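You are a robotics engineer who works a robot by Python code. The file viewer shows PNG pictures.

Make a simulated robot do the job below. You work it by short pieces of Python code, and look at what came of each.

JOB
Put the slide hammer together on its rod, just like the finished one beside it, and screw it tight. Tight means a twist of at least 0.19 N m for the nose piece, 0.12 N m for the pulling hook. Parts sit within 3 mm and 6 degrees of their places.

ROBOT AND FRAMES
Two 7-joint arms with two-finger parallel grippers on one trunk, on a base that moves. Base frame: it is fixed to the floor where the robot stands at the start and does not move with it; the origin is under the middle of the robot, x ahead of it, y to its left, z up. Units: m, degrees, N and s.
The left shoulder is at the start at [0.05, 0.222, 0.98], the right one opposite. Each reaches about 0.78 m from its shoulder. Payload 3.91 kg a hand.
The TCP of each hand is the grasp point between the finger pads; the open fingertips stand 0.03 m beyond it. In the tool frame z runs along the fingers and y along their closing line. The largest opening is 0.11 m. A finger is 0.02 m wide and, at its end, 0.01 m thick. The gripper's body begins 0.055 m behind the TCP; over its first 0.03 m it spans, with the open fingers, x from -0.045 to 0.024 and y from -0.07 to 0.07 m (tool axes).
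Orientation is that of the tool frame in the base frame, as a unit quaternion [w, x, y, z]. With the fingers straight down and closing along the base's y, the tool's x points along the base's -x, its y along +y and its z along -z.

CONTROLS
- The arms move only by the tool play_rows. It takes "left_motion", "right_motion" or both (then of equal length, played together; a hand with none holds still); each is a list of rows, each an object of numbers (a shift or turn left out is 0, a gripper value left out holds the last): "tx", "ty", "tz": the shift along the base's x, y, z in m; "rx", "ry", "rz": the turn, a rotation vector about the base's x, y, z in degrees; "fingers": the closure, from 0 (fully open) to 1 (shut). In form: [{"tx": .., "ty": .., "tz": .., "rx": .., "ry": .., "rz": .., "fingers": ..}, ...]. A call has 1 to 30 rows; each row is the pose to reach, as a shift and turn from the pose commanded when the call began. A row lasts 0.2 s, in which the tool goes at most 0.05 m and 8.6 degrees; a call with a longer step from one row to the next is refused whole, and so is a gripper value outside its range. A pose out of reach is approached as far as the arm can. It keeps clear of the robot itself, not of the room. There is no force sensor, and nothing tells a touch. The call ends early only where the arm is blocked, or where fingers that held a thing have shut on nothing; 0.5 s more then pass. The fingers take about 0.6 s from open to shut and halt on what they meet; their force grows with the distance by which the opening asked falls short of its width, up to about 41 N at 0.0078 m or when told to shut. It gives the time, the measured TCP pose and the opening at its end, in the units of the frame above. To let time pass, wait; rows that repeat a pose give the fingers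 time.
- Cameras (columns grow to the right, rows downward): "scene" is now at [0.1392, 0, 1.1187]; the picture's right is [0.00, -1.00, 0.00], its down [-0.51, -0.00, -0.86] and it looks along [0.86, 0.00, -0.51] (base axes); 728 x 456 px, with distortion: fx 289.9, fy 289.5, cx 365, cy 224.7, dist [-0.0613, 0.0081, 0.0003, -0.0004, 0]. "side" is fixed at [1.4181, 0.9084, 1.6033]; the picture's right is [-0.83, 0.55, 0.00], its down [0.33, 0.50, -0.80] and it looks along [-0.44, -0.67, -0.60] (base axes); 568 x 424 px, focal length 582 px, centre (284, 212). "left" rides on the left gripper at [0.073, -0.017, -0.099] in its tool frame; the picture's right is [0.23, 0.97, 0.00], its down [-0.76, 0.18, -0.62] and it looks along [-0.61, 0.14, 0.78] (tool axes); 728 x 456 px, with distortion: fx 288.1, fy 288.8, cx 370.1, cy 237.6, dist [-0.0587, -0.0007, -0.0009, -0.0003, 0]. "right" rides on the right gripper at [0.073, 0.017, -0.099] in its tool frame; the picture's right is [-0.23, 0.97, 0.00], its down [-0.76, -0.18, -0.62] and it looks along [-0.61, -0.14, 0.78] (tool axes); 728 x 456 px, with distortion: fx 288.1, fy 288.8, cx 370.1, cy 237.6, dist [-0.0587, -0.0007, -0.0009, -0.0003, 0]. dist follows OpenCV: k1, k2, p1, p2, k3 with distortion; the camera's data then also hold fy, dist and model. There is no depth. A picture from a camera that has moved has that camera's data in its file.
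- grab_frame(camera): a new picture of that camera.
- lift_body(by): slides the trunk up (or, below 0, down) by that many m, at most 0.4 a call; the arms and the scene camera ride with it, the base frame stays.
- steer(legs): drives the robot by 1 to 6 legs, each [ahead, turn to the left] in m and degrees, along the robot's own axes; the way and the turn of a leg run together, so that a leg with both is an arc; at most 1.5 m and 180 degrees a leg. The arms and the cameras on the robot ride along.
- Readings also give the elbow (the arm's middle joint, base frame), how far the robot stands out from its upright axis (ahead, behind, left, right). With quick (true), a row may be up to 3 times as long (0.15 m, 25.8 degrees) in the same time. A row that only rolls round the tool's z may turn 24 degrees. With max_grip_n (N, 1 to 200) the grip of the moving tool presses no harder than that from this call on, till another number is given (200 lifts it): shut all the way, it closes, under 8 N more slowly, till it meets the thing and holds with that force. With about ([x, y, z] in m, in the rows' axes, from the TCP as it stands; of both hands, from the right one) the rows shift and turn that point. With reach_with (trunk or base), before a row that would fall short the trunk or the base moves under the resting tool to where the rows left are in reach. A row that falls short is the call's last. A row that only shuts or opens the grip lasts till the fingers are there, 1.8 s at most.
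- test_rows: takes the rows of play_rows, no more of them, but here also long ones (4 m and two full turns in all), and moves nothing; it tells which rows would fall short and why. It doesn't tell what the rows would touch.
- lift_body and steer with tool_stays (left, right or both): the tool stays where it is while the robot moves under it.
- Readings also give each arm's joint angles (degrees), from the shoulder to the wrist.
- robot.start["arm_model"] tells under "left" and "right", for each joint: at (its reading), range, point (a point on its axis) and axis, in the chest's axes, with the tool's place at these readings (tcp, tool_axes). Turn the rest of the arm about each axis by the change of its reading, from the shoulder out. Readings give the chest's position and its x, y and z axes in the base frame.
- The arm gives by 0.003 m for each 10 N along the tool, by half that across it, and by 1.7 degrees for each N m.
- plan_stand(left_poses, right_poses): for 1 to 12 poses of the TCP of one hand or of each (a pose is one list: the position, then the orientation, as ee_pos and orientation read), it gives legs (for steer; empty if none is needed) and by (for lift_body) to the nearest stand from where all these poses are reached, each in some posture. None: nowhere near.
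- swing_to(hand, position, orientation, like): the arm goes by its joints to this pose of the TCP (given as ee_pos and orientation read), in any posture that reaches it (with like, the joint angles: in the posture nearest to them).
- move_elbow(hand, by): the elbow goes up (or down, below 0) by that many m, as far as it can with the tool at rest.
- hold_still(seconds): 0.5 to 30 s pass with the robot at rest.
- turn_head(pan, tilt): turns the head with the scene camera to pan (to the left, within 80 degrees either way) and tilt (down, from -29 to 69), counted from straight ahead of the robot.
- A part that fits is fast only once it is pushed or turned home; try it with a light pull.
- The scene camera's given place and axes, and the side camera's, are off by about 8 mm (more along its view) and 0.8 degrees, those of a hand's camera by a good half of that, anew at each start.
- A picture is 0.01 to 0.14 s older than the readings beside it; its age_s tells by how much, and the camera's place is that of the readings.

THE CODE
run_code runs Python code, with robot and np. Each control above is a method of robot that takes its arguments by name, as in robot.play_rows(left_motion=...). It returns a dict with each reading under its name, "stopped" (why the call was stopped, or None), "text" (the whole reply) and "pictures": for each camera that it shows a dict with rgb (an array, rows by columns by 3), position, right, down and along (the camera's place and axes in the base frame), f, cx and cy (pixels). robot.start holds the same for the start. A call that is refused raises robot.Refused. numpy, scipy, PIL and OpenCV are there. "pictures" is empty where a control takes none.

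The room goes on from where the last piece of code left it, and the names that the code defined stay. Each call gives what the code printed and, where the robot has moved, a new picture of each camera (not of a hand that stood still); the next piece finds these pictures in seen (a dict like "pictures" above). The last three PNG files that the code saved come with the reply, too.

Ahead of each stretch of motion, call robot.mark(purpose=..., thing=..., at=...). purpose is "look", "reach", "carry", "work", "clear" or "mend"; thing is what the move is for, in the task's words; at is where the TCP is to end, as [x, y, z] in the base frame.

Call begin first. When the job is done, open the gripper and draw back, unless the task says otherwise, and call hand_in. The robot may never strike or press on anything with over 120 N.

Request:
begin()

```text
The code runs in /workdir/runs/start0.
clock: 0.0
left_ee_pos: [0.3637, 0.1741, 0.9936]
left_orientation: [0.0, 0.0, 1.0, 0.0]
left_opening: 0.1101
left_joint angles: [107.1, 43.5, -70.0, 107.9, -66.4, 115.2, -108.0]
left_elbow: [0.2691, 0.413, 1.0546]
right_ee_pos: [0.3797, -0.1365, 0.9084]
right_orientation: [0.001, 0.001, 1.0, 0.001]
right_opening: 0.1097
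right_joint angles: [86.2, 36.2, -61.7, 112.0, -82.7, 115.2, -103.4]
right_elbow: [0.3007, -0.3838, 0.9744]
trunk travel left (down, up): [-0.222, 0.261]
robot x, y, heading: [0.0006, -0.0004, 0.1]
stands out: [0.425, 0.293, 0.481, 0.453]
chest position: [-0.0004, 0.0006, 0.9801]
chest axes: [[1.0, 0.0, 0.0], [0.0, 1.0, 0.0], [0.0, 0.0, 1.0]]
head pan, tilt: [0.0, 30.6]
at 0 s; pictures: scene, right, left, side
```

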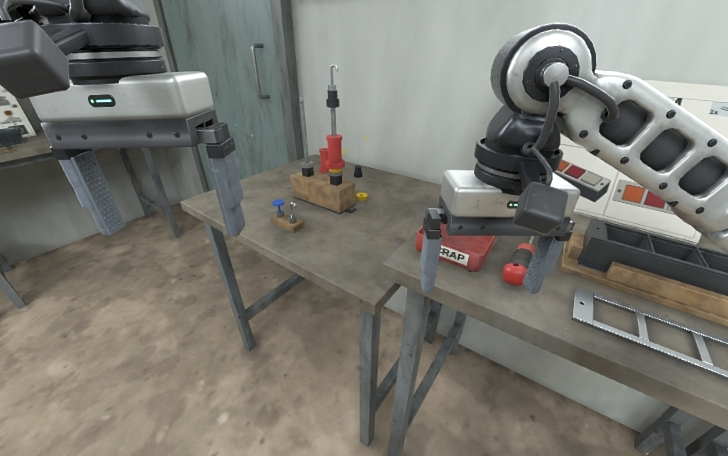

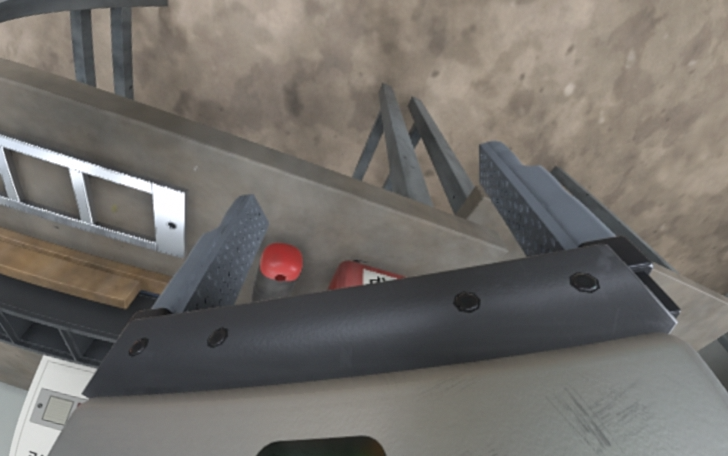

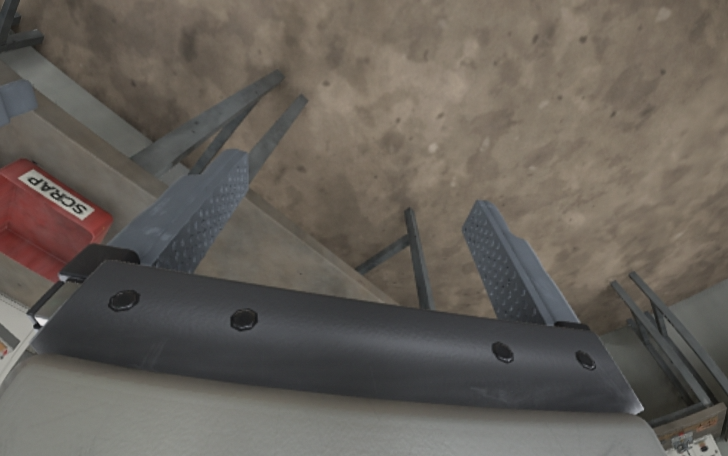

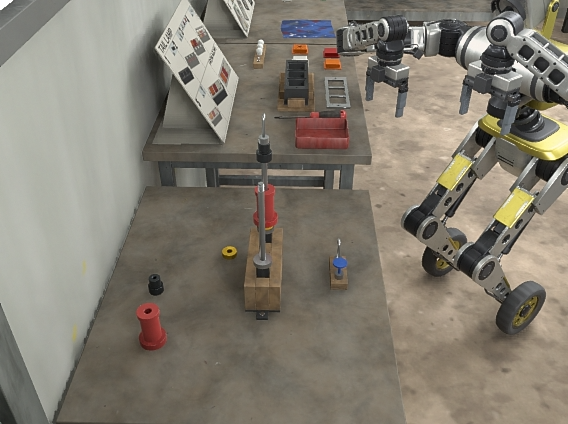

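```python
from PIL import Image
import cv2, json
print(robot.start.keys())
for k,v in robot.start.items():
    if k not in('pictures','text'): print(k,v)
P=robot.start['pictures']
for c in P:
    print(c,{k:v for k,v in P[c].items() if k!='rgb'})
def crop(p,x0,y0,x1,y1,s,name):
    im=Image.fromarray(p['rgb'] if isinstance(p,dict) else p).crop((x0,y0,x1,y1)).resize((int((x1-x0)*s),int((y1-y0)*s)),Image.BICUBIC); im.save(name)
crop(P['scene'],250,50,400,250,5,'a.png')
crop(P['side'],120,100,380,360,4,'b.png')
```

```text
dict_keys(['stopped', 'text', 'clock', 'left_ee_pos', 'left_orientation', 'left_opening', 'left_joint angles', 'left_elbow', 'right_ee_pos', 'right_orientation', 'right_opening', 'right_joint angles', 'right_elbow', 'trunk travel left (down, up)', 'robot x, y, heading', 'stands out', 'chest position', 'chest axes', 'head pan, tilt', 'pictures', 'arm_model'])
stopped None
clock 0.0
left_ee_pos [0.3637, 0.1741, 0.9936]
left_orientation [0.0, 0.0, 1.0, 0.0]
left_opening 0.1101
left_joint angles [107.1, 43.5, -70.0, 107.9, -66.4, 115.2, -108.0]
left_elbow [0.2691, 0.413, 1.0546]
right_ee_pos [0.3797, -0.1365, 0.9084]
right_orientation [0.001, 0.001, 1.0, 0.001]
right_opening 0.1097
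right_joint angles [86.2, 36.2, -61.7, 112.0, -82.7, 115.2, -103.4]
right_elbow [0.3007, -0.3838, 0.9744]
trunk travel left (down, up) [-0.222, 0.261]
robot x, y, heading [0.0006, -0.0004, 0.1]
stands out [0.425, 0.293, 0.481, 0.453]
chest position [-0.0004, 0.0006, 0.9801]
chest axes [[1.0, 0.0, 0.0], [0.0, 1.0, 0.0], [0.0, 0.0, 1.0]]
head pan, tilt [0.0, 30.6]
arm_model {'left': {'at': [107.08, 43.5, -70.04, 107.89, -66.44, 115.16, -108.03], 'range': [[-66.0, 170.0], [-23.0, 147.0], [-147.0, 147.0], [2.0, 144.0], [-164.0, 164.0], [-115.0, 115.0], [-172.0, 172.0]], 'point': [[0.05, 0.1578, 0.0], [0.05, 0.2222, 0.0], [0.1119, 0.2837, 0.019], [0.2667, 0.4134, 0.0737], [0.3089, 0.3431, 0.1202], [0.3638, 0.1746, 0.2036], [0.3638, 0.1745, 0.1486]], 'axis': [[0.0, -1.0, 0.0], [-0.2938, 0.0, 0.9559], [-0.6934, -0.6883, -0.2131], [0.5007, -0.2476, -0.8294], [-0.28, 0.8603, -0.4259], [0.9509, 0.3094, -0.0002], [-0.0001, 0.0008, 1.0]], 'slides': [False, False, False, False, False, False, False], 'tcp': [0.3638, 0.1744, 0.0136], 'tool_axes': [[-1.0, 0.0002, -0.0001], [0.0002, 1.0, -0.0008], [0.0001, -0.0008, -1.0]]}, 'right': {'at': [86.2, 36.23, -61.65, 111.97, -82.69, 115.16, -103.38], 'range': [[-66.0, 170.0], [-23.0, 147.0], [-147.0, 147.0], [2.0, 144.0], [-164.0, 164.0], [-115.0, 115.0], [-172.0, 172.0]], 'point': [[0.05, -0.1578, 0.0], [0.05, -0.2222, 0.0], [0.1219, -0.275, -0.0048], [0.3006, -0.3839, -0.0071], [0.3389, -0.3085, 0.0346], [0.3799, -0.1363, 0.1183], [0.3799, -0.1361, 0.0633]], 'axis': [[0.0, -1.0, 0.0], [-0.0662, 0.0, -0.9978], [0.8049, -0.591, -0.0534], [-0.2217, -0.3831, 0.8967], [0.2093, 0.8795, 0.4274], [-0.9729, 0.2314, 0.0002], [0.0004, 0.0024, -1.0]], 'slides': [False, False, False, False, False, False, False], 'tcp': [0.3799, -0.1358, -0.0717], 'tool_axes':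 [[-1.0, -0.0001, -0.0004], [-0.0001, 1.0, 0.0024], [0.0004, 0.0024, -1.0]]}}
scene {'position': array([0.1392, 0.    , 1.1187]), 'right': array([ 2.e-04, -1.e+00,  0.e+00]), 'down': array([-5.097e-01, -1.000e-04, -8.604e-01]), 'along': array([ 8.604e-01,  1.000e-04, -5.097e-01]), 'f': 289.9, 'cx': 365.0, 'cy': 224.7, 'fy': 289.5, 'dist': array([-0.0613,  0.0081,  0.0003, -0.0004,  0.    ]), 'model': 'radial', 'age_s': 0.026}
right {'position': array([ 0.3074, -0.1197,  1.0081]), 'right': array([0.2281, 0.9737, 0.0024]), 'down': array([ 0.7613, -0.1799,  0.623 ]), 'along': array([ 0.607 , -0.1402, -0.7822]), 'f': 288.1, 'cx': 370.1, 'cy': 237.6, 'fy': 288.8, 'dist': array([-0.0587, -0.0007, -0.0009, -0.0003,  0.    ]), 'model': 'radial', 'age_s': 0.02}
left {'position': array([0.2909, 0.1577, 1.0927]), 'right': array([-0.2255,  0.9743, -0.002 ]), 'down': array([0.7622, 0.1777, 0.6225]), 'along': array([ 0.6069,  0.1388, -0.7826]), 'f': 288.1, 'cx': 370.1, 'cy': 237.6, 'fy': 288.8, 'dist': array([-0.0587, -0.0007, -0.0009, -0.0003,  0.    ]), 'model': 'radial', 'age_s': 0.018}
side {'position': array([1.4181, 0.9084, 1.6033]), 'right': array([-0.833 ,  0.5533,  0.    ]), 'down': array([ 0.3308,  0.498 , -0.8016]), 'along': array([-0.4436, -0.6677, -0.5979]), 'f': 582.5, 'cx': 284.0, 'cy': 212.0, 'age_s': 0.023}
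at 0 s; pictures: a.png, b.png
```

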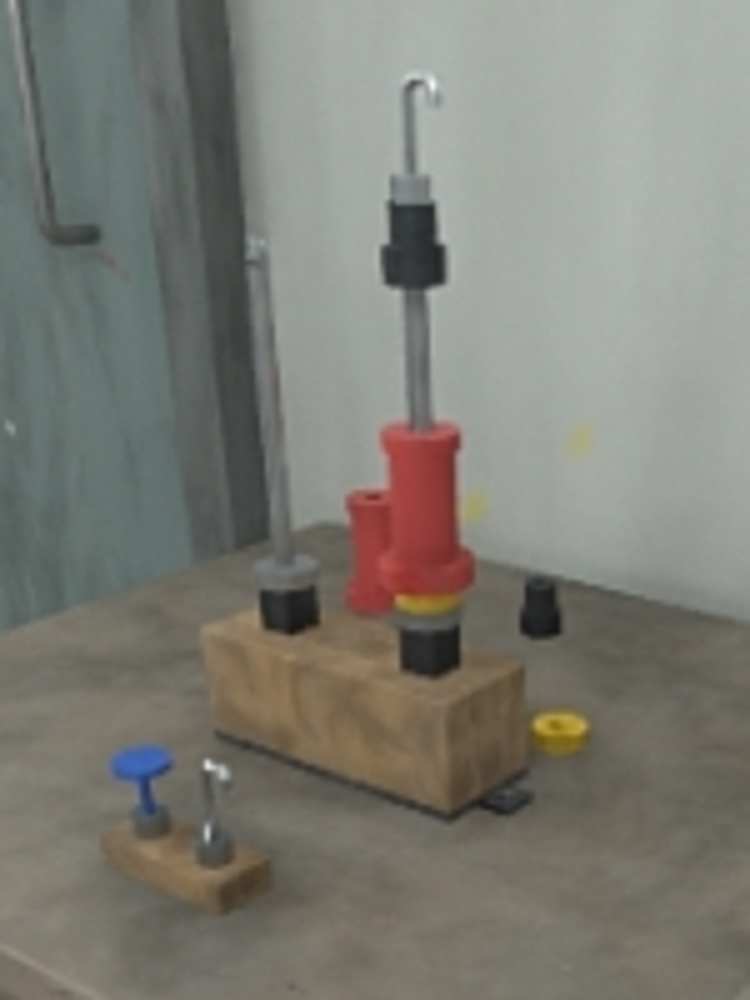

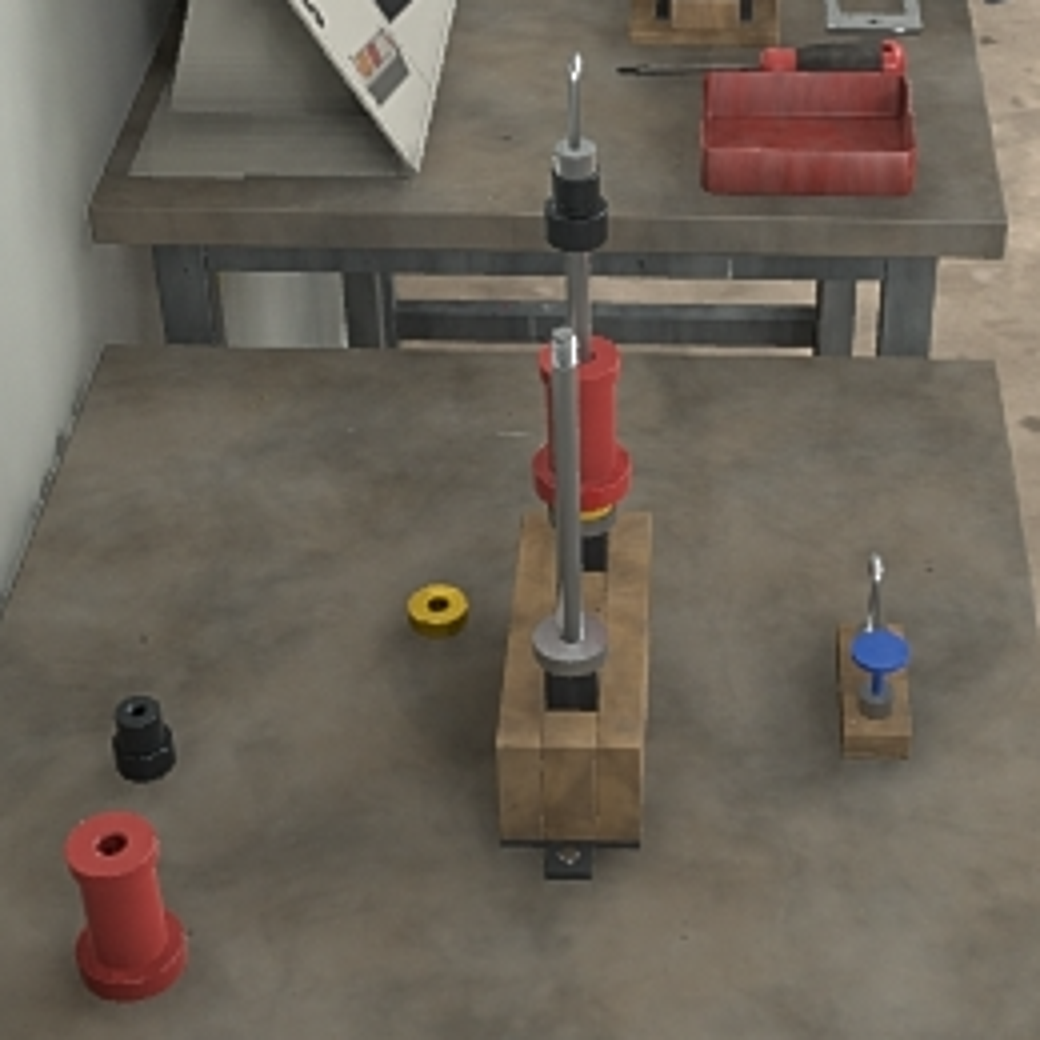

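```python
def Rcam(p): return np.array([p['right'],p['down'],p['along']],float)
def Kd(p):
    K=np.array([[p['f'],0,p['cx']],[0,p.get('fy',p['f']),p['cy']],[0,0,1.]])
    return K,np.array(p.get('dist',np.zeros(5)),float)
def ray(p,u,v):
    K,d=Kd(p)
    xy=cv2.undistortPointsIter(np.array([[[u,v]]],float),K,d,None,None,(3,100,1e-10))[0,0]
    r=Rcam(p).T@np.array([xy[0],xy[1],1.]); return np.array(p['position'],float),r/np.linalg.norm(r)
def proj(p,X):
    K,d=Kd(p); X=np.atleast_2d(X)
    c=(X-p['position'])@Rcam(p).T
    return cv2.projectPoints(c.reshape(-1,1,3),np.zeros(3),np.zeros(3),K,d)[0].reshape(-1,2)
def tri(rs):
    A=np.zeros((3,3));b=np.zeros(3)
    for o,r in rs:
        M=np.eye(3)-np.outer(r,r);A+=M;b+=M@o
    X=np.linalg.solve(A,b)
    return X,[float(np.linalg.norm(np.cross(X-o,r))) for o,r in rs]
def onz(p,u,v,z):
    o,r=ray(p,u,v); return o+r*(z-o[2])/r[2]
np.set_printoptions(precision=4,suppress=True)
sc=lambda x,y:(250+x/5-.5,50+y/5-.5)
sd=lambda x,y:(120+x/4-.5,100+y/4-.5)
pts={'rodtop':((257,238),(564,333)),'hooktop':((420,74),(576,54)),'yellow':((561,722),(437,604)),'nose top':((541,580),(138,710)),'red top':((373,496),(112,843)),'blue':((142,761),(880,650)),'hook2 top':((213,761),(876,556)),'block corner near-right top':((446,706),(651,513)),'block far top':((203,628),(643,746)),'collar':((286,566),(570,640)), 'blk right back':((526,664),(523,513))}
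for k,(a,b) in pts.items():
    print(k,*tri([ray(P['scene'],*sc(*a)),ray(P['side'],*sd(*b))]))
print('table corner',tri([ray(P['scene'],376,305),ray(P['side'],369,190)]))
```

```text
rodtop [0.9763 0.1708 1.0248] [0.0026499099298846977, 0.002649909929884643]
hooktop [0.9092 0.074  1.1035] [0.0005717874019204346, 0.0005717874019204495]
yellow [0.9658 0.0072 0.7441] [0.004348741961982882, 0.004348741961982931]
nose top [1.151 0.024 0.772] [0.003684044877451671, 0.0036840448774516786]
red top [1.2111 0.1496 0.8174] [0.004408040157023607, 0.004408040157023634]
blue [0.8151 0.22   0.7921] [0.006966419722946119, 0.0069664197229462365]
hook2 top [0.7826 0.1736 0.8083] [0.007322305760115559, 0.007322305760115561]
block corner near-right top [0.8598 0.0673 0.8024] [0.0049780638104395735, 0.004978063810439455]
block far top [0.9663 0.2222 0.8066] [0.005065513687518447, 0.005065513687518479]
collar [0.9759 0.1706 0.8419] [0.004615770602670638, 0.004615770602670542]
blk right back [0.9188 0.0267 0.802 ] [0.004124469243732826, 0.004124469243732451]
table corner (array([ 0.5226, -0.0243,  0.7232]), [0.005157557868953255, 0.005157557868953141])
at 0 s; pictures: none, as the robot has not moved
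```

```python
crop(P['side'],330,0,568,350,3,'a.png')
crop(P['scene'],160,130,520,456,3,'b.png')
for uv in [(181,203),(376,305),(398,283),(384,262),(314,155),(727,391)]:
    print(uv,onz(P['scene'],*uv,0.73))
for uv in [(369,190),(146,186),(406,423),(56,423),(371,155),(143,151)]:
    print(uv,onz(P['side'],*uv,0.73))
help(robot.plan_stand); print([a for a in dir(robot) if not a.startswith('_')])
```

```text
(181, 203) [0.9276 0.5701 0.73  ]
(376, 305) [ 0.5118 -0.0198  0.73  ]
(398, 283) [ 0.5699 -0.0649  0.73  ]
(384, 262) [ 0.6368 -0.041   0.73  ]
(314, 155) [1.4079 0.2282 0.73  ]
(727, 391) [ 0.3361 -0.5099  0.73  ]
(369, 190) [ 0.5294 -0.0236  0.73  ]
(146, 186) [ 1.0126 -0.3671  0.73  ]
(406, 423) [0.9283 0.5432 0.73  ]
(56, 423) [1.4203 0.2164 0.73  ]
(371, 155) [ 0.4088 -0.1571  0.73  ]
(143, 151) [ 0.9481 -0.5423  0.73  ]
Help on function call in module __main__:

call(**given)

['Refused', 'start']
at 0 s; pictures: a.png, b.png
```

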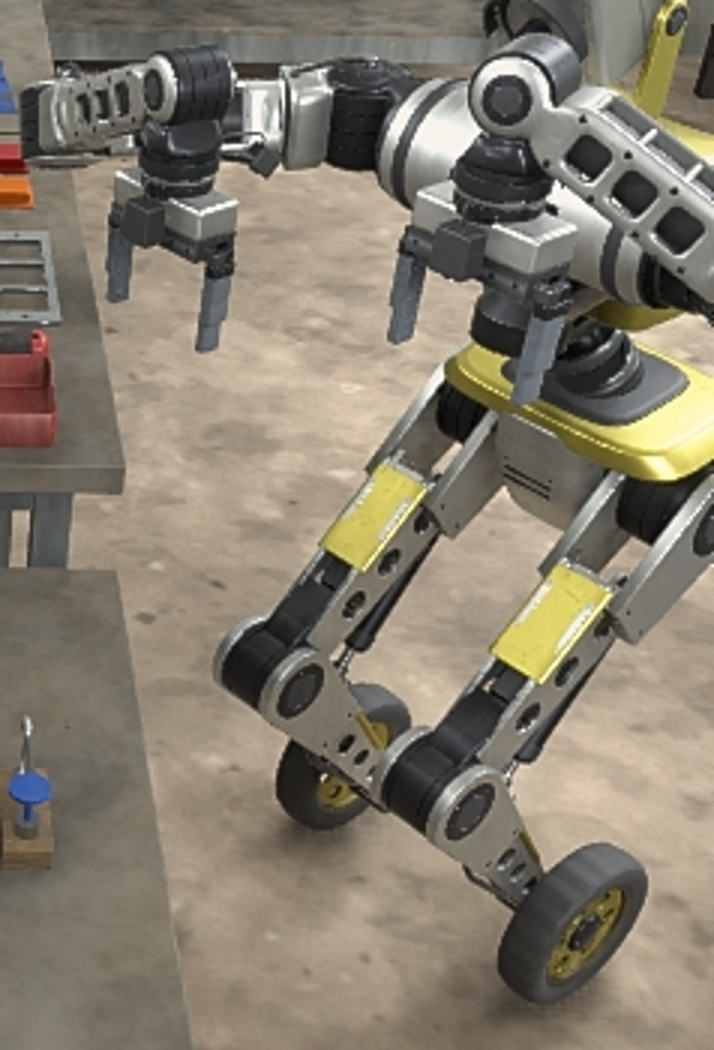

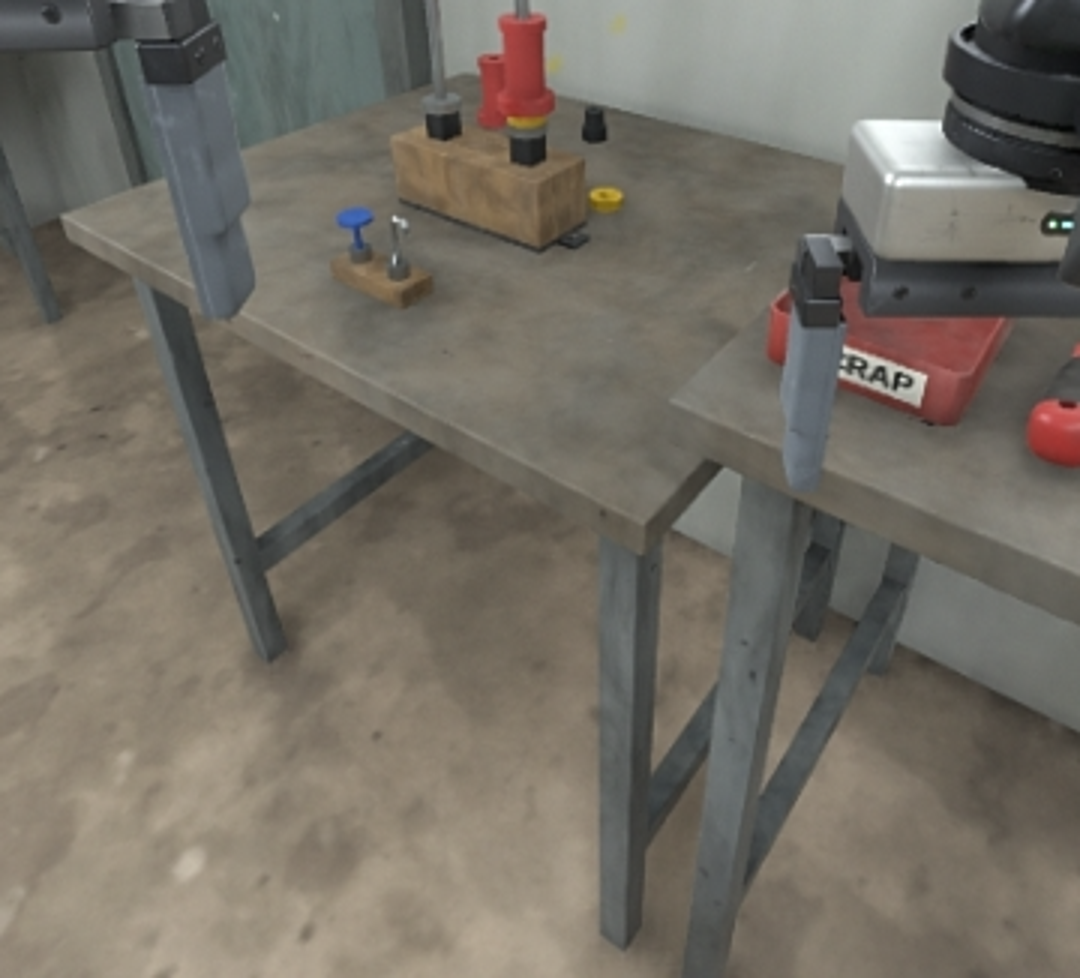

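```python
s3=lambda x,y:(330+x/3-.5,y/3-.5)
S=P['side']
def ony(p,u,v,y):
    o,r=ray(p,u,v); return o+r*(y-o[1])/r[1]
def onx(p,u,v,x):
    o,r=ray(p,u,v); return o+r*(x-o[0])/r[0]
print('wheel hub L',onx(S,*s3(583,932),0),'R',onx(S,*s3(335,775),0))
# symmetric points: solve
from scipy.optimize import least_squares
def sym(a,b):
    f=lambda X:np.r_[proj(S,X)[0]-s3(*a),proj(S,X*[1,-1,1])[0]-s3(*b)]
    r=least_squares(f,[0.2,0.2,0.4]);return r.x,r.fun
print('knee centre',sym((440,792),(268,670)))
print('knee front',sym((405,790),(238,668)))
print('wheel',sym((570,922),(340,760)))
print('hip front corner',sym((640,478),(450,372)))
print('thigh top',sym((575,578),(398,465)))
H=np.radians(-35.1);U=np.array([np.cos(H),np.sin(H),0]);V=np.array([-np.sin(H),np.cos(H),0]);Z=np.array([0,0,1.])
RT=np.array([U,V,Z]).T
toT=lambda X:RT.T@np.array(X,float)
toB=lambda X:RT@np.array(X,float)
for k,(a,b) in pts.items():
    print(k,toT(tri([ray(P['scene'],*sc(*a)),ray(P['side'],*sd(*b))])[0]))
b3=lambda x,y:(160+x/3-.5,130+y/3-.5)
print('legs',toT(onz(P['scene'],*b3(270,660),0)),toT(onz(P['scene'],*b3(600,938),0)),toT(onz(P['scene'],*b3(624,948),0)))
print('corners',toT(onz(P['scene'],181,203,.73)),toT(onz(P['scene'],376,305,.73)))
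print('table2 corner',toT(tri([ray(P['scene'],*b3(672,402)),ray(S,*s3(124,466))])[0]))
print('far table leg',toT(onz(P['scene'],*b3(52,322),0)),onz(P['scene'],*b3(52,322),0),onz(P['scene'],22,308,0))
```

```text
wheel hub L [0.     0.2177 0.181 ] R [ 0.     -0.1496  0.144 ]
knee centre (array([0.1919, 0.1231, 0.4123]), array([-0.146 ,  0.2026,  0.1594, -0.2213]))
knee front (array([0.246 , 0.1195, 0.4397]), array([-0.0159,  0.0217,  0.0173, -0.0236]))
wheel (array([-0.0433,  0.1772,  0.1332]), array([-0.5944,  0.8047,  0.6642, -0.8991]))
hip front corner (array([-0.0065,  0.1202,  0.7216]), array([ 0.5589, -1.0909, -0.6121,  1.1948]))
thigh top (array([0.0505, 0.1183, 0.6261]), array([ 0.791 , -1.3795, -0.8637,  1.5063]))
rodtop [0.7006 0.7011 1.0248]
hooktop [0.7013 0.5834 1.1035]
yellow [0.7861 0.5613 0.7441]
nose top [0.9279 0.6814 0.772 ]
red top [0.9049 0.8188 0.8174]
blue [0.5404 0.6486 0.7921]
hook2 top [0.5405 0.592  0.8083]
block corner near-right top [0.6648 0.5495 0.8024]
block far top [0.6628 0.7374 0.8066]
collar [0.7003 0.7007 0.8419]
blk right back [0.7364 0.5502 0.802 ]
legs [0.4749 0.9597 0.    ] [0.4639 0.3486 0.    ] [0.4712 0.3206 0.    ]
corners [0.4311 0.9998 0.73  ] [0.4301 0.2781 0.73  ]
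table2 corner [0.4445 0.2696 0.824 ]
far table leg [0.7344 2.1815 0.    ] [1.8553 1.3625 0.    ] [1.1459 1.8494 0.    ]
at 0 s; pictures: none, as the robot has not moved
```

```python
from scipy.spatial.transform import Rotation as Rot
def q2R(q): return Rot.from_quat([q[1],q[2],q[3],q[0]]).as_matrix()
def R2q(R):
    q=Rot.from_matrix(R).as_quat(); return [float(q[3]),float(q[0]),float(q[1]),float(q[2])]
Rz=lambda a:Rot.from_euler('z',a,degrees=True).as_matrix()
Ry=lambda a:Rot.from_euler('y',a,degrees=True).as_matrix()
Rx=lambda a:Rot.from_euler('x',a,degrees=True).as_matrix()
RD=np.diag([-1.,1,-1])
def Rtool(yaw,tilt,flip=False):
    # table frame: yaw of pointing direction, tilt from vertical; flip False: camera below/behind; True: camera on top/front
    return Rz(yaw)@Ry(-tilt)@RD@(Rz(180) if flip else np.eye(3))
def poseB(p,R): return [float(x) for x in toB(p)]+R2q(RT@R)
def endof(legs,x=0.0006,y=-0.0004,h=0.1):
    for d,a in legs:
        a_=np.radians(a);h_=np.radians(h)
        if abs(a)<1e-6: x+=d*np.cos(h_);y+=d*np.sin(h_)
        else:
            r=d/a_;x+=r*(np.sin(h_+a_)-np.sin(h_));y-=r*(np.cos(h_+a_)-np.cos(h_))
        h+=a
    return toT([x,y,0])[:2],h+35.1
def ps(**k):
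    r=robot.plan_stand(**k); print({a:b for a,b in r.items() if a not in('pictures',)})
    if r.get('legs') is not None: print('  ->',endof(r['legs']))
nose=poseB([.928,.681,.775],Rtool(0,0))
ps(left_poses=[nose])
ps(left_poses=[poseB([.92,.684,.775],Rtool(-20,30))])
ps(left_poses=[nose,poseB([.70,.70,1.07],Rtool(0,0))],right_poses=[poseB([.786,.55,.755],Rtool(90,45))])
r=robot.test_rows(left_motion=[{'tx':.1,'tz':-.1}]);print(r)
```

```text
{'stopped': None, 'text': 'legs: [[0.0, 35.5], [0.6452, 0.0], [0.0, -125.5]]\nby: 0.0', 'legs': [[0.0, 35.5], [0.6452, 0.0], [0.0, -125.5]], 'by': 0.0}
  -> (array([0.214, 0.609]), -54.800000000000004)
{'stopped': None, 'text': 'legs: [[0.0, 33.7], [0.5408, 0.0], [0.0, -123.7]]\nby: 0.0', 'legs': [[0.0, 33.7], [0.5408, 0.0], [0.0, -123.7]], 'by': 0.0}
  -> (array([0.1954, 0.5046]), -54.800000000000004)
{'stopped': None, 'text': 'legs: None\nby: None', 'legs': None, 'by': None}
{'stopped': None, 'text': 'every row is in reach', 'every row is in reach': '', 'pictures': {}}
at 0 s; pictures: scene, side
```

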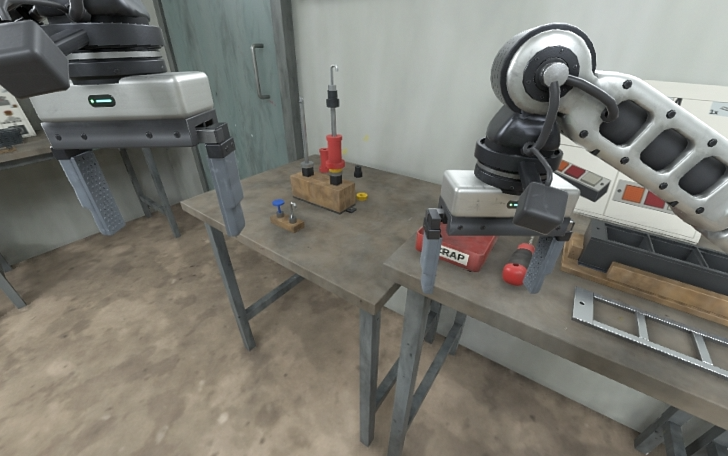

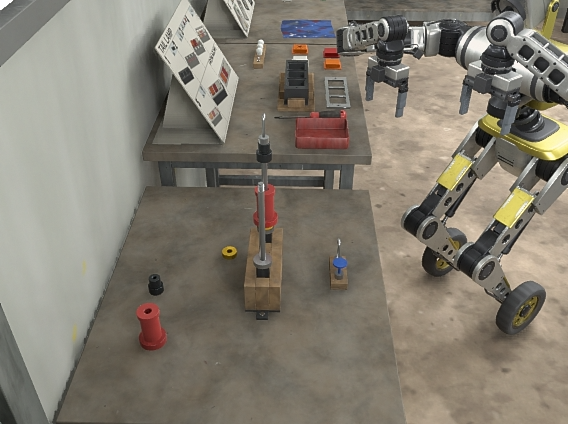

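```python
from PIL import ImageDraw
def overlay(p,Xs,box,s,name,col='red',lines=()):
    x0,y0,x1,y1=box
    im=Image.fromarray(p['rgb']).crop(box).resize((int((x1-x0)*s),int((y1-y0)*s)),Image.BICUBIC);d=ImageDraw.Draw(im)
    f=lambda X:[((u+.5-x0)*s,(v+.5-y0)*s) for u,v in proj(p,np.array(X,float))]
    if len(Xs):
        for u,v in f(Xs): d.line([u-5,v,u+5,v],fill=col);d.line([u,v-5,u,v+5],fill=col)
    for L in lines: d.line(f(L),fill='lime')
    im.save(name)
st=robot.start
Xs=[]
for h in('left','right'):
    t=np.array(st[h+'_ee_pos'])
    Xs+=[t+[0,.06,-.03],t+[0,-.06,-.03],t+[0,0,.19],st[h+'_elbow']]
Xs+=[[.05,.222,.98],[.05,-.222,.98],[.1392,0,1.1187]]+[[0,0,z] for z in np.arange(0,1.01,.1)]
overlay(S,Xs,(330,0,568,350),3.5,'a.png',lines=[[[0,-.3,0],[0,.3,0]],[[-.3,0,0],[.3,0,0]]])
```

```text
at 0 s; pictures: a.png
```

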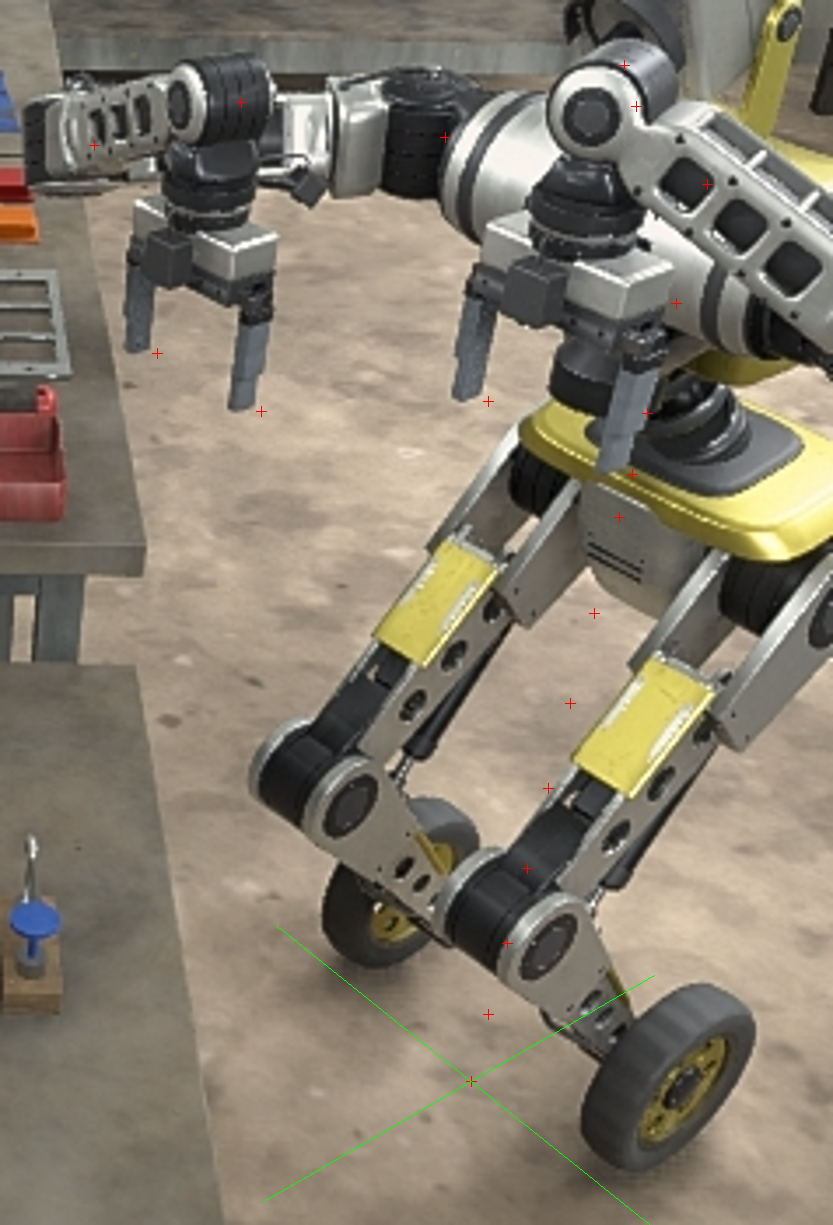

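```python
def corr(p,x):
    q=dict(p);R=Rcam(p);R2=Rot.from_rotvec(x[:3]).as_matrix()@R
    q['right'],q['down'],q['along']=R2;q['position']=np.array(p['position'])+R.T@x[3:6];return q
crop(P['scene'],60,140,270,260,4,'a.png');crop(P['scene'],400,200,610,320,4,'b.png')
s35=lambda x,y:(330+x/3.5-.5,y/3.5-.5)
tipsS=[(0,(611,468)),(1,(464,396)),(4,(241,407)),(5,(137,349))]
def f(x):
    q=corr(S,x);return np.r_[np.concatenate([proj(q,Xs[i])[0]-s35(*uv) for i,uv in tipsS]),x[:3]/.012,x[3:]/.008]
r=least_squares(f,np.zeros(6));print(r.x,r.fun);S1=corr(S,r.x)
def sym(a,b):
    f=lambda X:np.r_[proj(S1,X)[0]-s35(*a),proj(S1,X*[1,-1,1])[0]-s35(*b)]
    r=least_squares(f,[0.2,0.2,0.4]);return r.x,r.fun
print('wheel centres',sym((668,1076),(400,882)))
print('knee centre',sym((513,922),(315,784)))
print('yellow plate top',sym((683,668),(468,550)),'bottom',sym((603,778),(399,649)))
for y in(.10,.13,.16,.19): print(y,'knee cap',ony(S1,*s35(547,945),y),'hip joint',ony(S1,*s35(835,615),y),'hip cover corner',ony(S1,*s35(748,558),y),'plate top',ony(S1,*s35(683,668),y))
print('front panel',ony(S1,*s35(622,495),0),ony(S1,*s35(612,590),0),'waist',ony(S1,*s35(695,435),0))
for k,(a,b) in pts.items():
    X,e=tri([ray(P['scene'],*sc(*a)),ray(S1,*sd(*b))]);print(k,toT(X),e[0])
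```

```text
[ 0.0011 -0.0076 -0.0043  0.0025  0.001  -0.0006] [-0.3741  0.0432  0.6928  0.0775 -0.2025 -0.0627 -0.026  -0.0356  0.0878
 -0.634  -0.3609  0.3139  0.1271 -0.07  ]
wheel centres (array([-0.0859,  0.1816,  0.1041]), array([-0.0843,  0.1156,  0.0941, -0.1292]))
knee centre (array([0.16  , 0.1223, 0.39  ]), array([-0.1921,  0.2697,  0.2092, -0.2939]))
yellow plate top (array([0.0044, 0.1203, 0.6028]), array([-0.2156,  0.381 ,  0.2352, -0.4156])) bottom (array([0.0778, 0.1201, 0.5163]), array([ 0.0607, -0.0967, -0.0661,  0.1054]))
0.1 knee cap [0.0582 0.1    0.2946] hip joint [-0.2678  0.1     0.5481] hip cover corner [-0.0831  0.1     0.6745] plate top [-0.0326  0.1     0.5782]
0.13 knee cap [0.1085 0.13   0.343 ] hip joint [-0.2054  0.13    0.5872] hip cover corner [-0.0276  0.13    0.7089] plate top [0.021  0.13   0.6161]
0.16 knee cap [0.1587 0.16   0.3914] hip joint [-0.1431  0.16    0.6262] hip cover corner [0.0279 0.16   0.7432] plate top [0.0746 0.16   0.654 ]
0.19 knee cap [0.209  0.19   0.4398] hip joint [-0.0808  0.19    0.6652] hip cover corner [0.0834 0.19   0.7776] plate top [0.1283 0.19   0.692 ]
front panel [-0.0295  0.      0.7067] [-0.0531  0.      0.5997] waist [-0.1167  0.      0.7397]
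rodtop [0.6924 0.6963 1.0231] 0.0011212822824542862
hooktop [0.6912 0.5769 1.1013] 0.002421466212043114
yellow [0.7771 0.559  0.7446] 0.00030312266122750343
nose top [0.9193 0.6784 0.7722] 0.0001102117351660789
red top [0.8977 0.8157 0.817 ] 0.0008457561979075609
blue [0.5335 0.6479 0.7918] 0.0014270483684121788
hook2 top [0.5331 0.5909 0.8081] 0.0016853265763507395
block corner near-right top [0.6561 0.5473 0.8025] 8.667613747033253e-05
block far top [0.656  0.7357 0.8061] 0.00029848503936452225
collar [0.6929 0.6982 0.8414] 5.399432014818783e-05
blk right back [0.7274 0.5477 0.8022] 0.0005621188532952565
at 0 s; pictures: a.png, b.png
```

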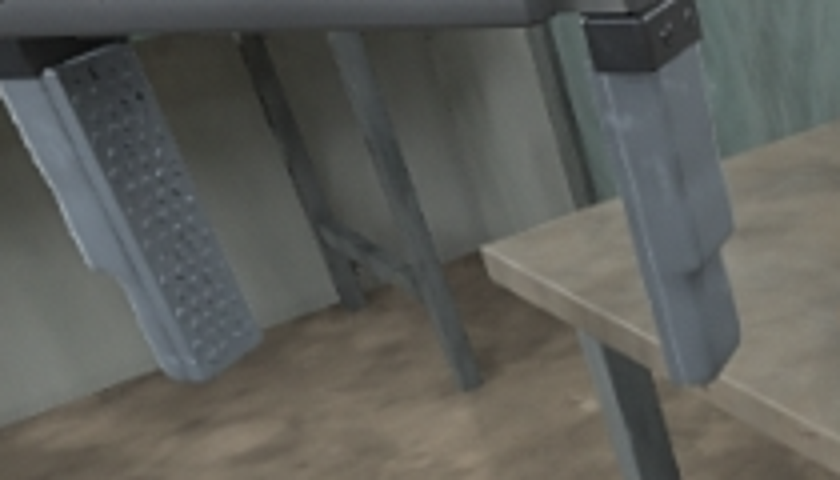

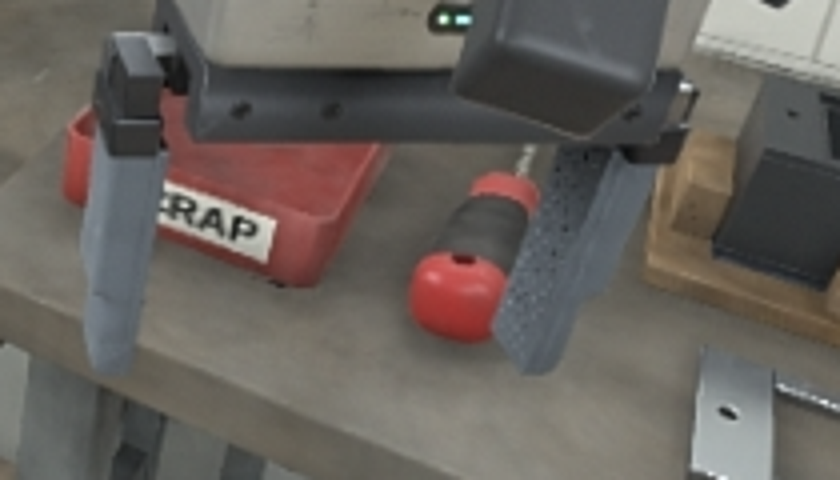

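```python
AM=st['arm_model']
def fk(h,q):
    m=AM[h];R=np.eye(3);t=np.zeros(3);pts_=[];ax=[]
    for i in range(7):
        p=np.array(m['point'][i]);a=np.array(m['axis'][i]);a=a/np.linalg.norm(a)
        pts_.append(R@p+t);ax.append(R@a)
        Ri=cv2.Rodrigues(a*np.radians(q[i]-m['at'][i]))[0]
        t=t+R@(p-Ri@p);R=R@Ri
    return R@np.array(m['tcp'])+t,R@np.array(m['tool_axes']).T,np.array(pts_),np.array(ax)
def ik(h,p,R,q0,n=60):
    q=np.array(q0,float);rg=np.array(AM[h]['range'])
    for it in range(n):
        t,Rt,pp,ax=fk(h,q)
        e=np.r_[p-t,0.3*cv2.Rodrigues(R@Rt.T)[0].ravel()]
        if np.linalg.norm(e)<2e-4:break
        J=np.r_[np.cross(ax,t-pp).T,0.3*ax.T]
        for _ in range(3):
            dq=J.T@np.linalg.solve(J@J.T+1e-4*np.eye(6),e)
            bad=((q<=rg[:,0])&(dq<0))|((q>=rg[:,1])&(dq>0))
            if not bad.any():break
            J[:,bad]=0
        dq=np.degrees(dq);dq*=min(1,20/max(1e-9,abs(dq).max()))
        q=np.clip(q+dq,rg[:,0],rg[:,1])
    return q,np.linalg.norm(e)
def segd(a,b,c,d):
    ts=np.linspace(0,1,25)[:,None];A=a+(b-a)*ts;v=d-c
    s=np.clip((A-c)@v/(v@v),0,1)[:,None];return np.linalg.norm(A-c-s*v,axis=1).min()
rodT=np.array([.693,.698]);modT=np.array([.692,.579])
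def sols(h,stand,p,R,N=40,seed=0):
    c=np.array([stand[0],stand[1],stand[3]]);Rc=Rz(stand[2]);rg=np.array(AM[h]['range']);rs=np.random.RandomState(seed);out=[]
    for i in range(N):
        q,e=ik(h,Rc.T@(np.array(p)-c),Rc.T@R,rs.uniform(rg[:,0],rg[:,1]))
        if e<1e-3:
            pp=fk(h,q)[2]@Rc.T+c
            d=min(segd(pp[a],pp[b],np.r_[o,.8],np.r_[o,zt]) for a,b in((1,3),(3,5)) for o,zt in((rodT,1.03),(modT,1.1)))
            out.append((q,pp[3],d))
    return sorted(out,key=lambda s:s[1][2])
def show(name,h,stand,p,R):
    o=sols(h,stand,p,R);print(name,len(o))
    for sg in(1,-1):
        oo=[s for s in o if s[0][5]*sg>0]
        for s in oo[::max(1,len(oo)//3)]: print('   ',np.round(s[0]).astype(int),np.round(s[1],2),round(s[2],3))
stand=(.28,.72,-27,.98)
show('yellow','right',stand,[.772,.538,.757],Rtool(75,55,True))
show('yellow top','right',stand,[.673,.69,1.06],Rtool(20,55,True))
show('yellow low','right',stand,[.673,.69,.865],Rtool(20,55,True))
show('red','left',stand,[.89,.82,.785],Rtool(-35,70,True))
show('red top','left',stand,[.693,.708,1.1],Rtool(-75,70,True))
show('red low','left',stand,[.693,.708,.91],Rtool(-75,70,True))
show('nose','left',stand,[.919,.678,.78],Rtool(-60,0,True))
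show('nose rod','left',stand,[.693,.698,1.08],Rtool(-60,0,True))
show('hook','left',stand,[.533,.591,.8],Rtool(-60,0,True))
show('hook rod','left',stand,[.693,.698,1.12],Rtool(-60,0,True))
```

```text
yellow 21
    [  48  -12   -8   58 -126   98  -75] [0.46 0.45 0.8 ] 0.177
    [ 64  11 -63  58 -72  70 -71] [0.45 0.34 0.86] 0.195
    [  86   13 -107   58  -24   54  -87] [0.46 0.32 0.95] 0.195
    [ 49  -9 -14  58  60 -95 107] [0.45 0.44 0.8 ] 0.181
    [ 53   1 -33  58  80 -85 110] [0.45 0.39 0.81] 0.191
    [ 72  14 -79  58 124 -62 105] [0.45 0.33 0.89] 0.195
yellow top 15
    [  73  -23  -37  106 -150  113   31] [0.52 0.49 0.92] 0.169
    [  77  -18  -41  106 -144  109   36] [0.52 0.47 0.93] 0.168
    [  94   -3  -55  106 -124   93   52] [0.5  0.4  1.01] 0.174
    [ 169   -3 -124  106  -49   15   47] [0.3  0.5  1.27] 0.188
    [  73  -23  -37  106   30 -113 -149] [0.52 0.49 0.92] 0.169
    [  74  -23  -37  106   30 -113 -149] [0.52 0.49 0.92] 0.169
    [ 124    9  -82  106   78  -62 -114] [0.43 0.37 1.15] 0.188
    [ 133    9  -91  106   83  -53 -112] [0.4  0.38 1.18] 0.188
yellow low 16
    [  46   -5  -60  119 -163   91   34] [0.44 0.44 0.78] 0.175
    [  46   -5  -61  119 -163   91   34] [0.44 0.44 0.78] 0.175
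    [  49   -4  -62  119 -162   90   37] [0.44 0.43 0.79] 0.175
    [  64    3  -72  119 -153   84   52] [0.47 0.38 0.85] 0.174
    [  73    5  -79  119 -149   79   61] [0.48 0.36 0.9 ] 0.173
    [  25  -20  -49  119    0  -95 -172] [0.39 0.54 0.74] 0.175
    [  29  -17  -51  119    3  -95 -167] [0.4  0.52 0.74] 0.175
    [  85    7  -88  119   35  -72 -108] [0.48 0.35 0.96] 0.172
    [ 155  -23 -133  119   13  -28  -12] [0.39 0.56 1.22] 0.175
red 31
    [  26  -13   49  116 -150   83  -55] [0.52 0.78 0.72] 0.165
    [  -7   47    9  116 -138   38    8] [0.52 1.09 0.78] 0.23
    [ 116   83 -145  116  158   25  112] [0.6  1.13 0.99] 0.23
    [ 16  -3  38 116  37 -75 137] [0.51 0.85 0.7 ] 0.2
    [  -8   58    3  116   35  -30 -155] [0.54 1.12 0.82] 0.23
    [ 27  85 -50 116  -8 -22 -89] [0.59 1.14 0.95] 0.23
    [-45 106  10 116 -34 -30 -48] [0.62 1.11 1.03] 0.23
red top 26
    [  65   21    9  129 -103  114   17] [0.71 0.88 0.88] 0.179
    [103  79 -59 129 -71  52  13] [0.62 1.12 1.01] 0.232
    [-13 102  52 129 -61  41   6] [0.58 1.14 1.05] 0.232
    [ 21 142  -2 129  30  26 -74] [0.45 1.09 1.2 ] 0.232
    [  64   48   -4  129   90  -87 -160] [0.69 1.01 0.91] 0.227
    [ 14 114  19 129 138 -30 171] [0.54 1.14 1.11] 0.232
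    [ 19 125   9 129 164 -24 148] [0.5  1.13 1.15] 0.232
red low 29
    [  20    2   24  143 -116  110  -20] [0.54 0.85 0.71] 0.188
    [  -3   66   11  143 -100   43    1] [0.56 1.13 0.86] 0.188
    [-66  87  65 143 -99  21   8] [0.57 1.16 0.97] 0.188
    [ -2 117 -11 143 106   8 172] [0.57 1.12 1.11] 0.188
    [  22   -2   26  143   62 -113  158] [0.54 0.83 0.71] 0.186
    [ -63   87   62  143   81  -21 -172] [0.57 1.16 0.97] 0.188
    [ -7 133 -12 143 -81 -25   4] [0.57 1.07 1.18] 0.188
nose 21
    [ 66 -11  30  54 145 112 -52] [0.65 0.73 0.88] 0.023
    [  69   21  -39   54 -133  109  -16] [0.71 0.86 0.89] 0.132
    [  97   29 -108   54  -77   82   -9] [0.72 0.89 1.01] 0.151
    [  67   19  -32   54   40 -111  161] [0.7  0.85 0.88] 0.125
    [  70   22  -43   54   50 -107  165] [0.71 0.86 0.9 ] 0.135
    [ 80 -22  70  54 -73 -98 117] [0.63 0.68 0.94] 0.015
nose rod 12
    [129  37 -87  90 -56 115  29] [0.67 0.95 1.14] 0.208
    [130  37 -88  90 -56 114  28] [0.67 0.96 1.14] 0.208
    [-29 147  61  90 -41 100  16] [0.61 0.97 1.2 ] 0.208
    [ 154   32 -122   90  -40   99   14] [0.6  0.97 1.21] 0.208
    [ -51  143   93   90  124 -115 -151] [0.67 0.95 1.14] 0.208
    [ 129   37  -87   90  124 -115 -151] [0.67 0.95 1.14] 0.207
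    [ -29  147   61   90  139 -100 -164] [0.61 0.97 1.2 ] 0.207
    [ -29  147   61   90  139 -100 -164] [0.61 0.97 1.2 ] 0.208
    [ 155   31 -125   90  142  -98 -168] [0.6  0.96 1.21] 0.207
hook 12
    [  68   11  -69  121 -102  115   70] [0.69 0.8  0.87] 0.066
    [ 73  13 -73 121 -99 109  71] [0.7  0.81 0.9 ] 0.063
    [ 86  15 -85 121 -91  96  73] [0.71 0.82 0.96] 0.058
    [  68   11  -69  121   78 -115 -110] [0.69 0.8  0.87] 0.066
    [  70   12  -71  121   80 -112 -109] [0.69 0.81 0.89] 0.064
    [  89   15  -87  121   91  -93 -107] [0.71 0.82 0.98] 0.058
hook rod 12
    [140  33 -97  82 -50 115  22] [0.64 0.95 1.18] 0.241
    [ 142   33 -100   82  -48  114   21] [0.64 0.95 1.18] 0.241
    [-38 147  79  82 -48 113  21] [0.64 0.95 1.18] 0.241
    [ 153   30 -119   82  -39  106   13] [0.6  0.95 1.21] 0.241
    [ 140   33  -97   82  130 -115 -158] [0.64 0.95 1.18] 0.241
    [ -40  147   83   82  130 -115 -158] [0.64 0.95 1.18] 0.241
    [ -38  147   79   82  132 -113 -159] [0.64 0.95 1.18] 0.241
    [ -38  147   79   82  132 -113 -159] [0.64 0.95 1.18] 0.241
    [ 155   29 -121   82  142 -105 -169] [0.59 0.95 1.22] 0.241
at 0 s; pictures: none, as the robot has not moved
```

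```python
from scipy.spatial.transform import Slerp
cur=dict(st)
def upd(r):
    global cur
    cur={**cur,**{k:v for k,v in r.items() if k!='pictures'}}
    if r.get('stopped'): print('STOPPED:',r['stopped'])
    return r
def poseT(h,r=None):
    r=r or cur
    return toT(r[h+'_ee_pos']),RT.T@q2R(r[h+'_orientation'])
def state():
    for h in('left','right'):
        p,R=poseT(h);print(h,'T',p,'z',R[:,2],'x',R[:,0],'open',cur[h+'_opening'],'\n   q',cur[h+'_joint angles'],'elbow',toT(cur[h+'_elbow']))
    b=cur['robot x, y, heading'];print('base',toT([b[0],b[1],0])[:2],b[2]+35.1,'chest',toT(cur['chest position']),'t',cur['clock'])
def line(p0,R0,p1,R1):
    rv=Rot.from_matrix(R1@R0.T).as_rotvec();p0=np.array(p0,float);p1=np.array(p1,float)
    return lambda s:(p0+(p1-p0)*s,Rot.from_rotvec(rv*s).as_matrix()@R0)
def cost(path,dv,da,M=400):
    ss=np.linspace(0,1,M);P_=[path(s) for s in ss]
    c=[max(np.linalg.norm(a[0]-b[0])/dv,np.degrees(Rot.from_matrix(b[1]@a[1].T).magnitude())/da) for a,b in zip(P_[:-1],P_[1:])]
    return ss,np.r_[0,np.cumsum(np.array(c)+1e-9)]
def timing(n):
    w=np.ones(n)
    if n>=4: w[0]=.55;w[-1]=.35;w[-2]=.75
    return np.cumsum(w)/w.sum(),w.sum()
def nrows(path,dv=.045,da=8.2):
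    c=cost(path,dv,da)[1][-1];n=1
    while timing(n)[1]<c:n+=1
    return n
def sample(path,n=None,dv=.045,da=8.2):
    n=n or nrows(path,dv,da);ss,c=cost(path,dv,da)
    return [path(s) for s in np.interp(timing(n)[0]*c[-1],c,ss)]
def torows(poses,p0,R0,fingers=None):
    out=[]
    for i,(p,R) in enumerate(poses):
        t=RT@(p-p0);rv=RT@Rot.from_matrix(R@R0.T).as_rotvec(degrees=True)
        d=dict(zip(('tx','ty','tz','rx','ry','rz'),[float(x) for x in np.r_[t,rv]]))
        if fingers is not None: d['fingers']=float(fingers[i] if np.ndim(fingers) else fingers)
        out.append(d)
    return out
fing=lambda w:1-w/.11
stand=(.28,.70,-23,.98)
def fromstand(p,R):  # pose at the final stand -> same robot-relative pose now (table frame)
    A=Rz(35.2)@Rz(stand[2]).T
    return A@(np.array(p)-[stand[0],stand[1],0]),A@R
pl0,Rl0=poseT('left');pr0,Rr0=poseT('right')
pl1,Rl1=fromstand([.78,.93,.97],Rtool(-60,62,True));pr1,Rr1=fromstand([.56,.42,.94],Rtool(75,55,True))
pathL=lambda s:(pl0+(pl1-pl0)*s,Rtool(35.1+(-60+23)*s,62*s)@Rz(-180*s))
pathR=line(pr0,Rr0,pr1,Rr1)
n=nrows(pathL);print(n,nrows(pathR))
L=sample(pathL,n);Rr=sample(pathR,n)
def sim(h,poses,every=3):
    q=cur[h+'_joint angles'];c=toT(cur['chest position']);Rc=RT.T@np.array(cur['chest axes']).T
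    for i,(p,R) in enumerate(poses):
        q,e=ik(h,Rc.T@(p-c),Rc.T@R,q)
        if i%every==0 or i==len(poses)-1 or e>1e-3: print(i,np.round(q).astype(int),round(e,4),np.round(Rc@fk(h,q)[2][3]+c,2))
sim('left',L);sim('right',Rr)
rowsL=torows(L,pl0,Rl0,fing(.075));rowsR=torows(Rr,pr0,Rr0,fing(.055))
print(robot.test_rows(left_motion=rowsL,right_motion=rowsR)['text'])
def ff(x):
    e,h=endof([[0,x[0]],[x[1],0],[.26,-58.2-x[0]],[.08,0]]);return e-np.array(stand[:2])
x=least_squares(ff,[50,.5]).x;legs=[[0,float(x[0])],[float(x[1]),0],[.26,float(-58.2-x[0])],[.08,0]];print(legs)
for t in np.linspace(0,1,7):
    e,h=endof(legs[:2]+[[legs[2][0]*t,legs[2][1]*t]]);A=Rz(h)@Rz(35.2).T
    print(np.round(e,2),round(h),'R',np.round(A@pr1+np.r_[e,0],2),'Rwrist',np.round(A@(pr1-.19*Rr1[:,2])+np.r_[e,0],2),'L',np.round(A@pl1+np.r_[e,0],2))
show('hook','right',stand,[.533,.591,.8],Rtool(0,0,False))
show('hook rod','right',stand[:3]+(1.12,),[.693,.698,1.10],Rtool(0,0,False))
```

```text
22 14
0 [ 107   45  -70  109  -68  114 -105] 0.0 [-0.03  0.49  1.05]
3 [109  55 -70 117 -73 110 -88] 0.0 [-0.08  0.5   1.05]
6 [108  67 -69 123 -78 103 -73] 0.0 [-0.14  0.5   1.03]
9 [106  79 -67 127 -80  93 -61] 0.0 [-0.2   0.49  1.01]
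12 [103  92 -68 128 -79  80 -51] 0.0 [-0.25  0.46  0.99]
15 [101 102 -72 126 -72  67 -44] 0.0 [-0.29  0.43  0.98]
18 [101 109 -78 120 -61  59 -40] 0.0 [-0.32  0.4   0.97]
21 [101 111 -82 115 -51  57 -38] 0.0001 [-0.32  0.39  0.97]
0 [  86   37  -61  111  -82  115 -102] 0.0001 [ 0.47 -0.14  0.97]
3 [ 84  39 -59 108 -76 113 -93] 0.0 [ 0.47 -0.16  0.97]
6 [ 82  42 -56 106 -70 109 -85] 0.0 [ 0.47 -0.17  0.96]
9 [ 80  45 -54 106 -65 104 -77] 0.0 [ 0.46 -0.19  0.95]
12 [ 77  49 -52 106 -60  99 -68] 0.0 [ 0.46 -0.21  0.94]
15 [ 73  53 -50 108 -56  92 -61] 0.0 [ 0.45 -0.23  0.94]
18 [ 69  59 -48 111 -53  83 -53] 0.0 [ 0.44 -0.26  0.93]
21 [ 67  62 -47 113 -50  77 -48] 0.0 [ 0.43 -0.28  0.93]
every row is in reach
[[0, 52.98714876557926], [0.6124561093118697, 0], [0.26, -111.18714876557927], [0.08, 0]]
[0.02 0.61] 88 R [0.18 0.97 0.94] Rwrist [0.33 0.99 1.05] L [-0.38  1.    0.97]
[0.03 0.65] 70 R [0.3  0.95 0.94] Rwrist [0.45 0.91 1.05] L [-0.22  1.14  0.97]
[0.05 0.69] 51 R [0.4  0.88 0.94] Rwrist [0.53 0.8  1.05] L [-0.03  1.24  0.97]
[0.08 0.72] 33 R [0.47 0.79 0.94] Rwrist [0.57 0.68 1.05] L [0.17 1.26 0.97]
[0.12 0.74] 14 R [0.51 0.68 0.94] Rwrist [0.57 0.54 1.05] L [0.38 1.22 0.97]
[0.16 0.74] -4 R [0.52 0.57 0.94] Rwrist [0.53 0.41 1.05] L [0.57 1.12 0.97]
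[0.21 0.73] -23 R [0.49 0.45 0.94] Rwrist [0.45 0.3  1.05] L [0.71 0.96 0.97]
hook 12
    [  67   11  -69  123 -101  115  -98] [0.48 0.33 0.87] 0.159
    [  68   11  -70  123 -101  114  -98] [0.48 0.33 0.88] 0.159
    [  70   12  -72  123 -100  112  -97] [0.48 0.33 0.89] 0.159
    [ 107   14 -102  123  -80   75  -97] [0.48 0.32 1.06] 0.159
    [  68   11  -70  123   79 -115   82] [0.48 0.33 0.87] 0.159
    [  72   12  -73  123   82 -110   83] [0.48 0.32 0.89] 0.159
    [  77   14  -77  123   84 -105   84] [0.48 0.32 0.92] 0.159
    [ 90  15 -88 123  91 -92  84] [0.48 0.31 0.98] 0.159
hook rod 18
    [  99  -22  -63   57  -95  114 -123] [0.53 0.49 1.17] 0.153
    [ 105  -20  -71   57  -86  109 -123] [0.53 0.48 1.2 ] 0.164
    [ 108  -19  -76   57  -80  106 -124] [0.52 0.48 1.21] 0.171
    [  99  -22  -62   57   83 -115   57] [0.53 0.49 1.17] 0.152
    [  99  -22  -62   57   84 -115   57] [0.53 0.49 1.17] 0.152
    [ 101  -21  -66   57   88 -112   57] [0.53 0.49 1.18] 0.157
at 0 s; pictures: scene, side
```

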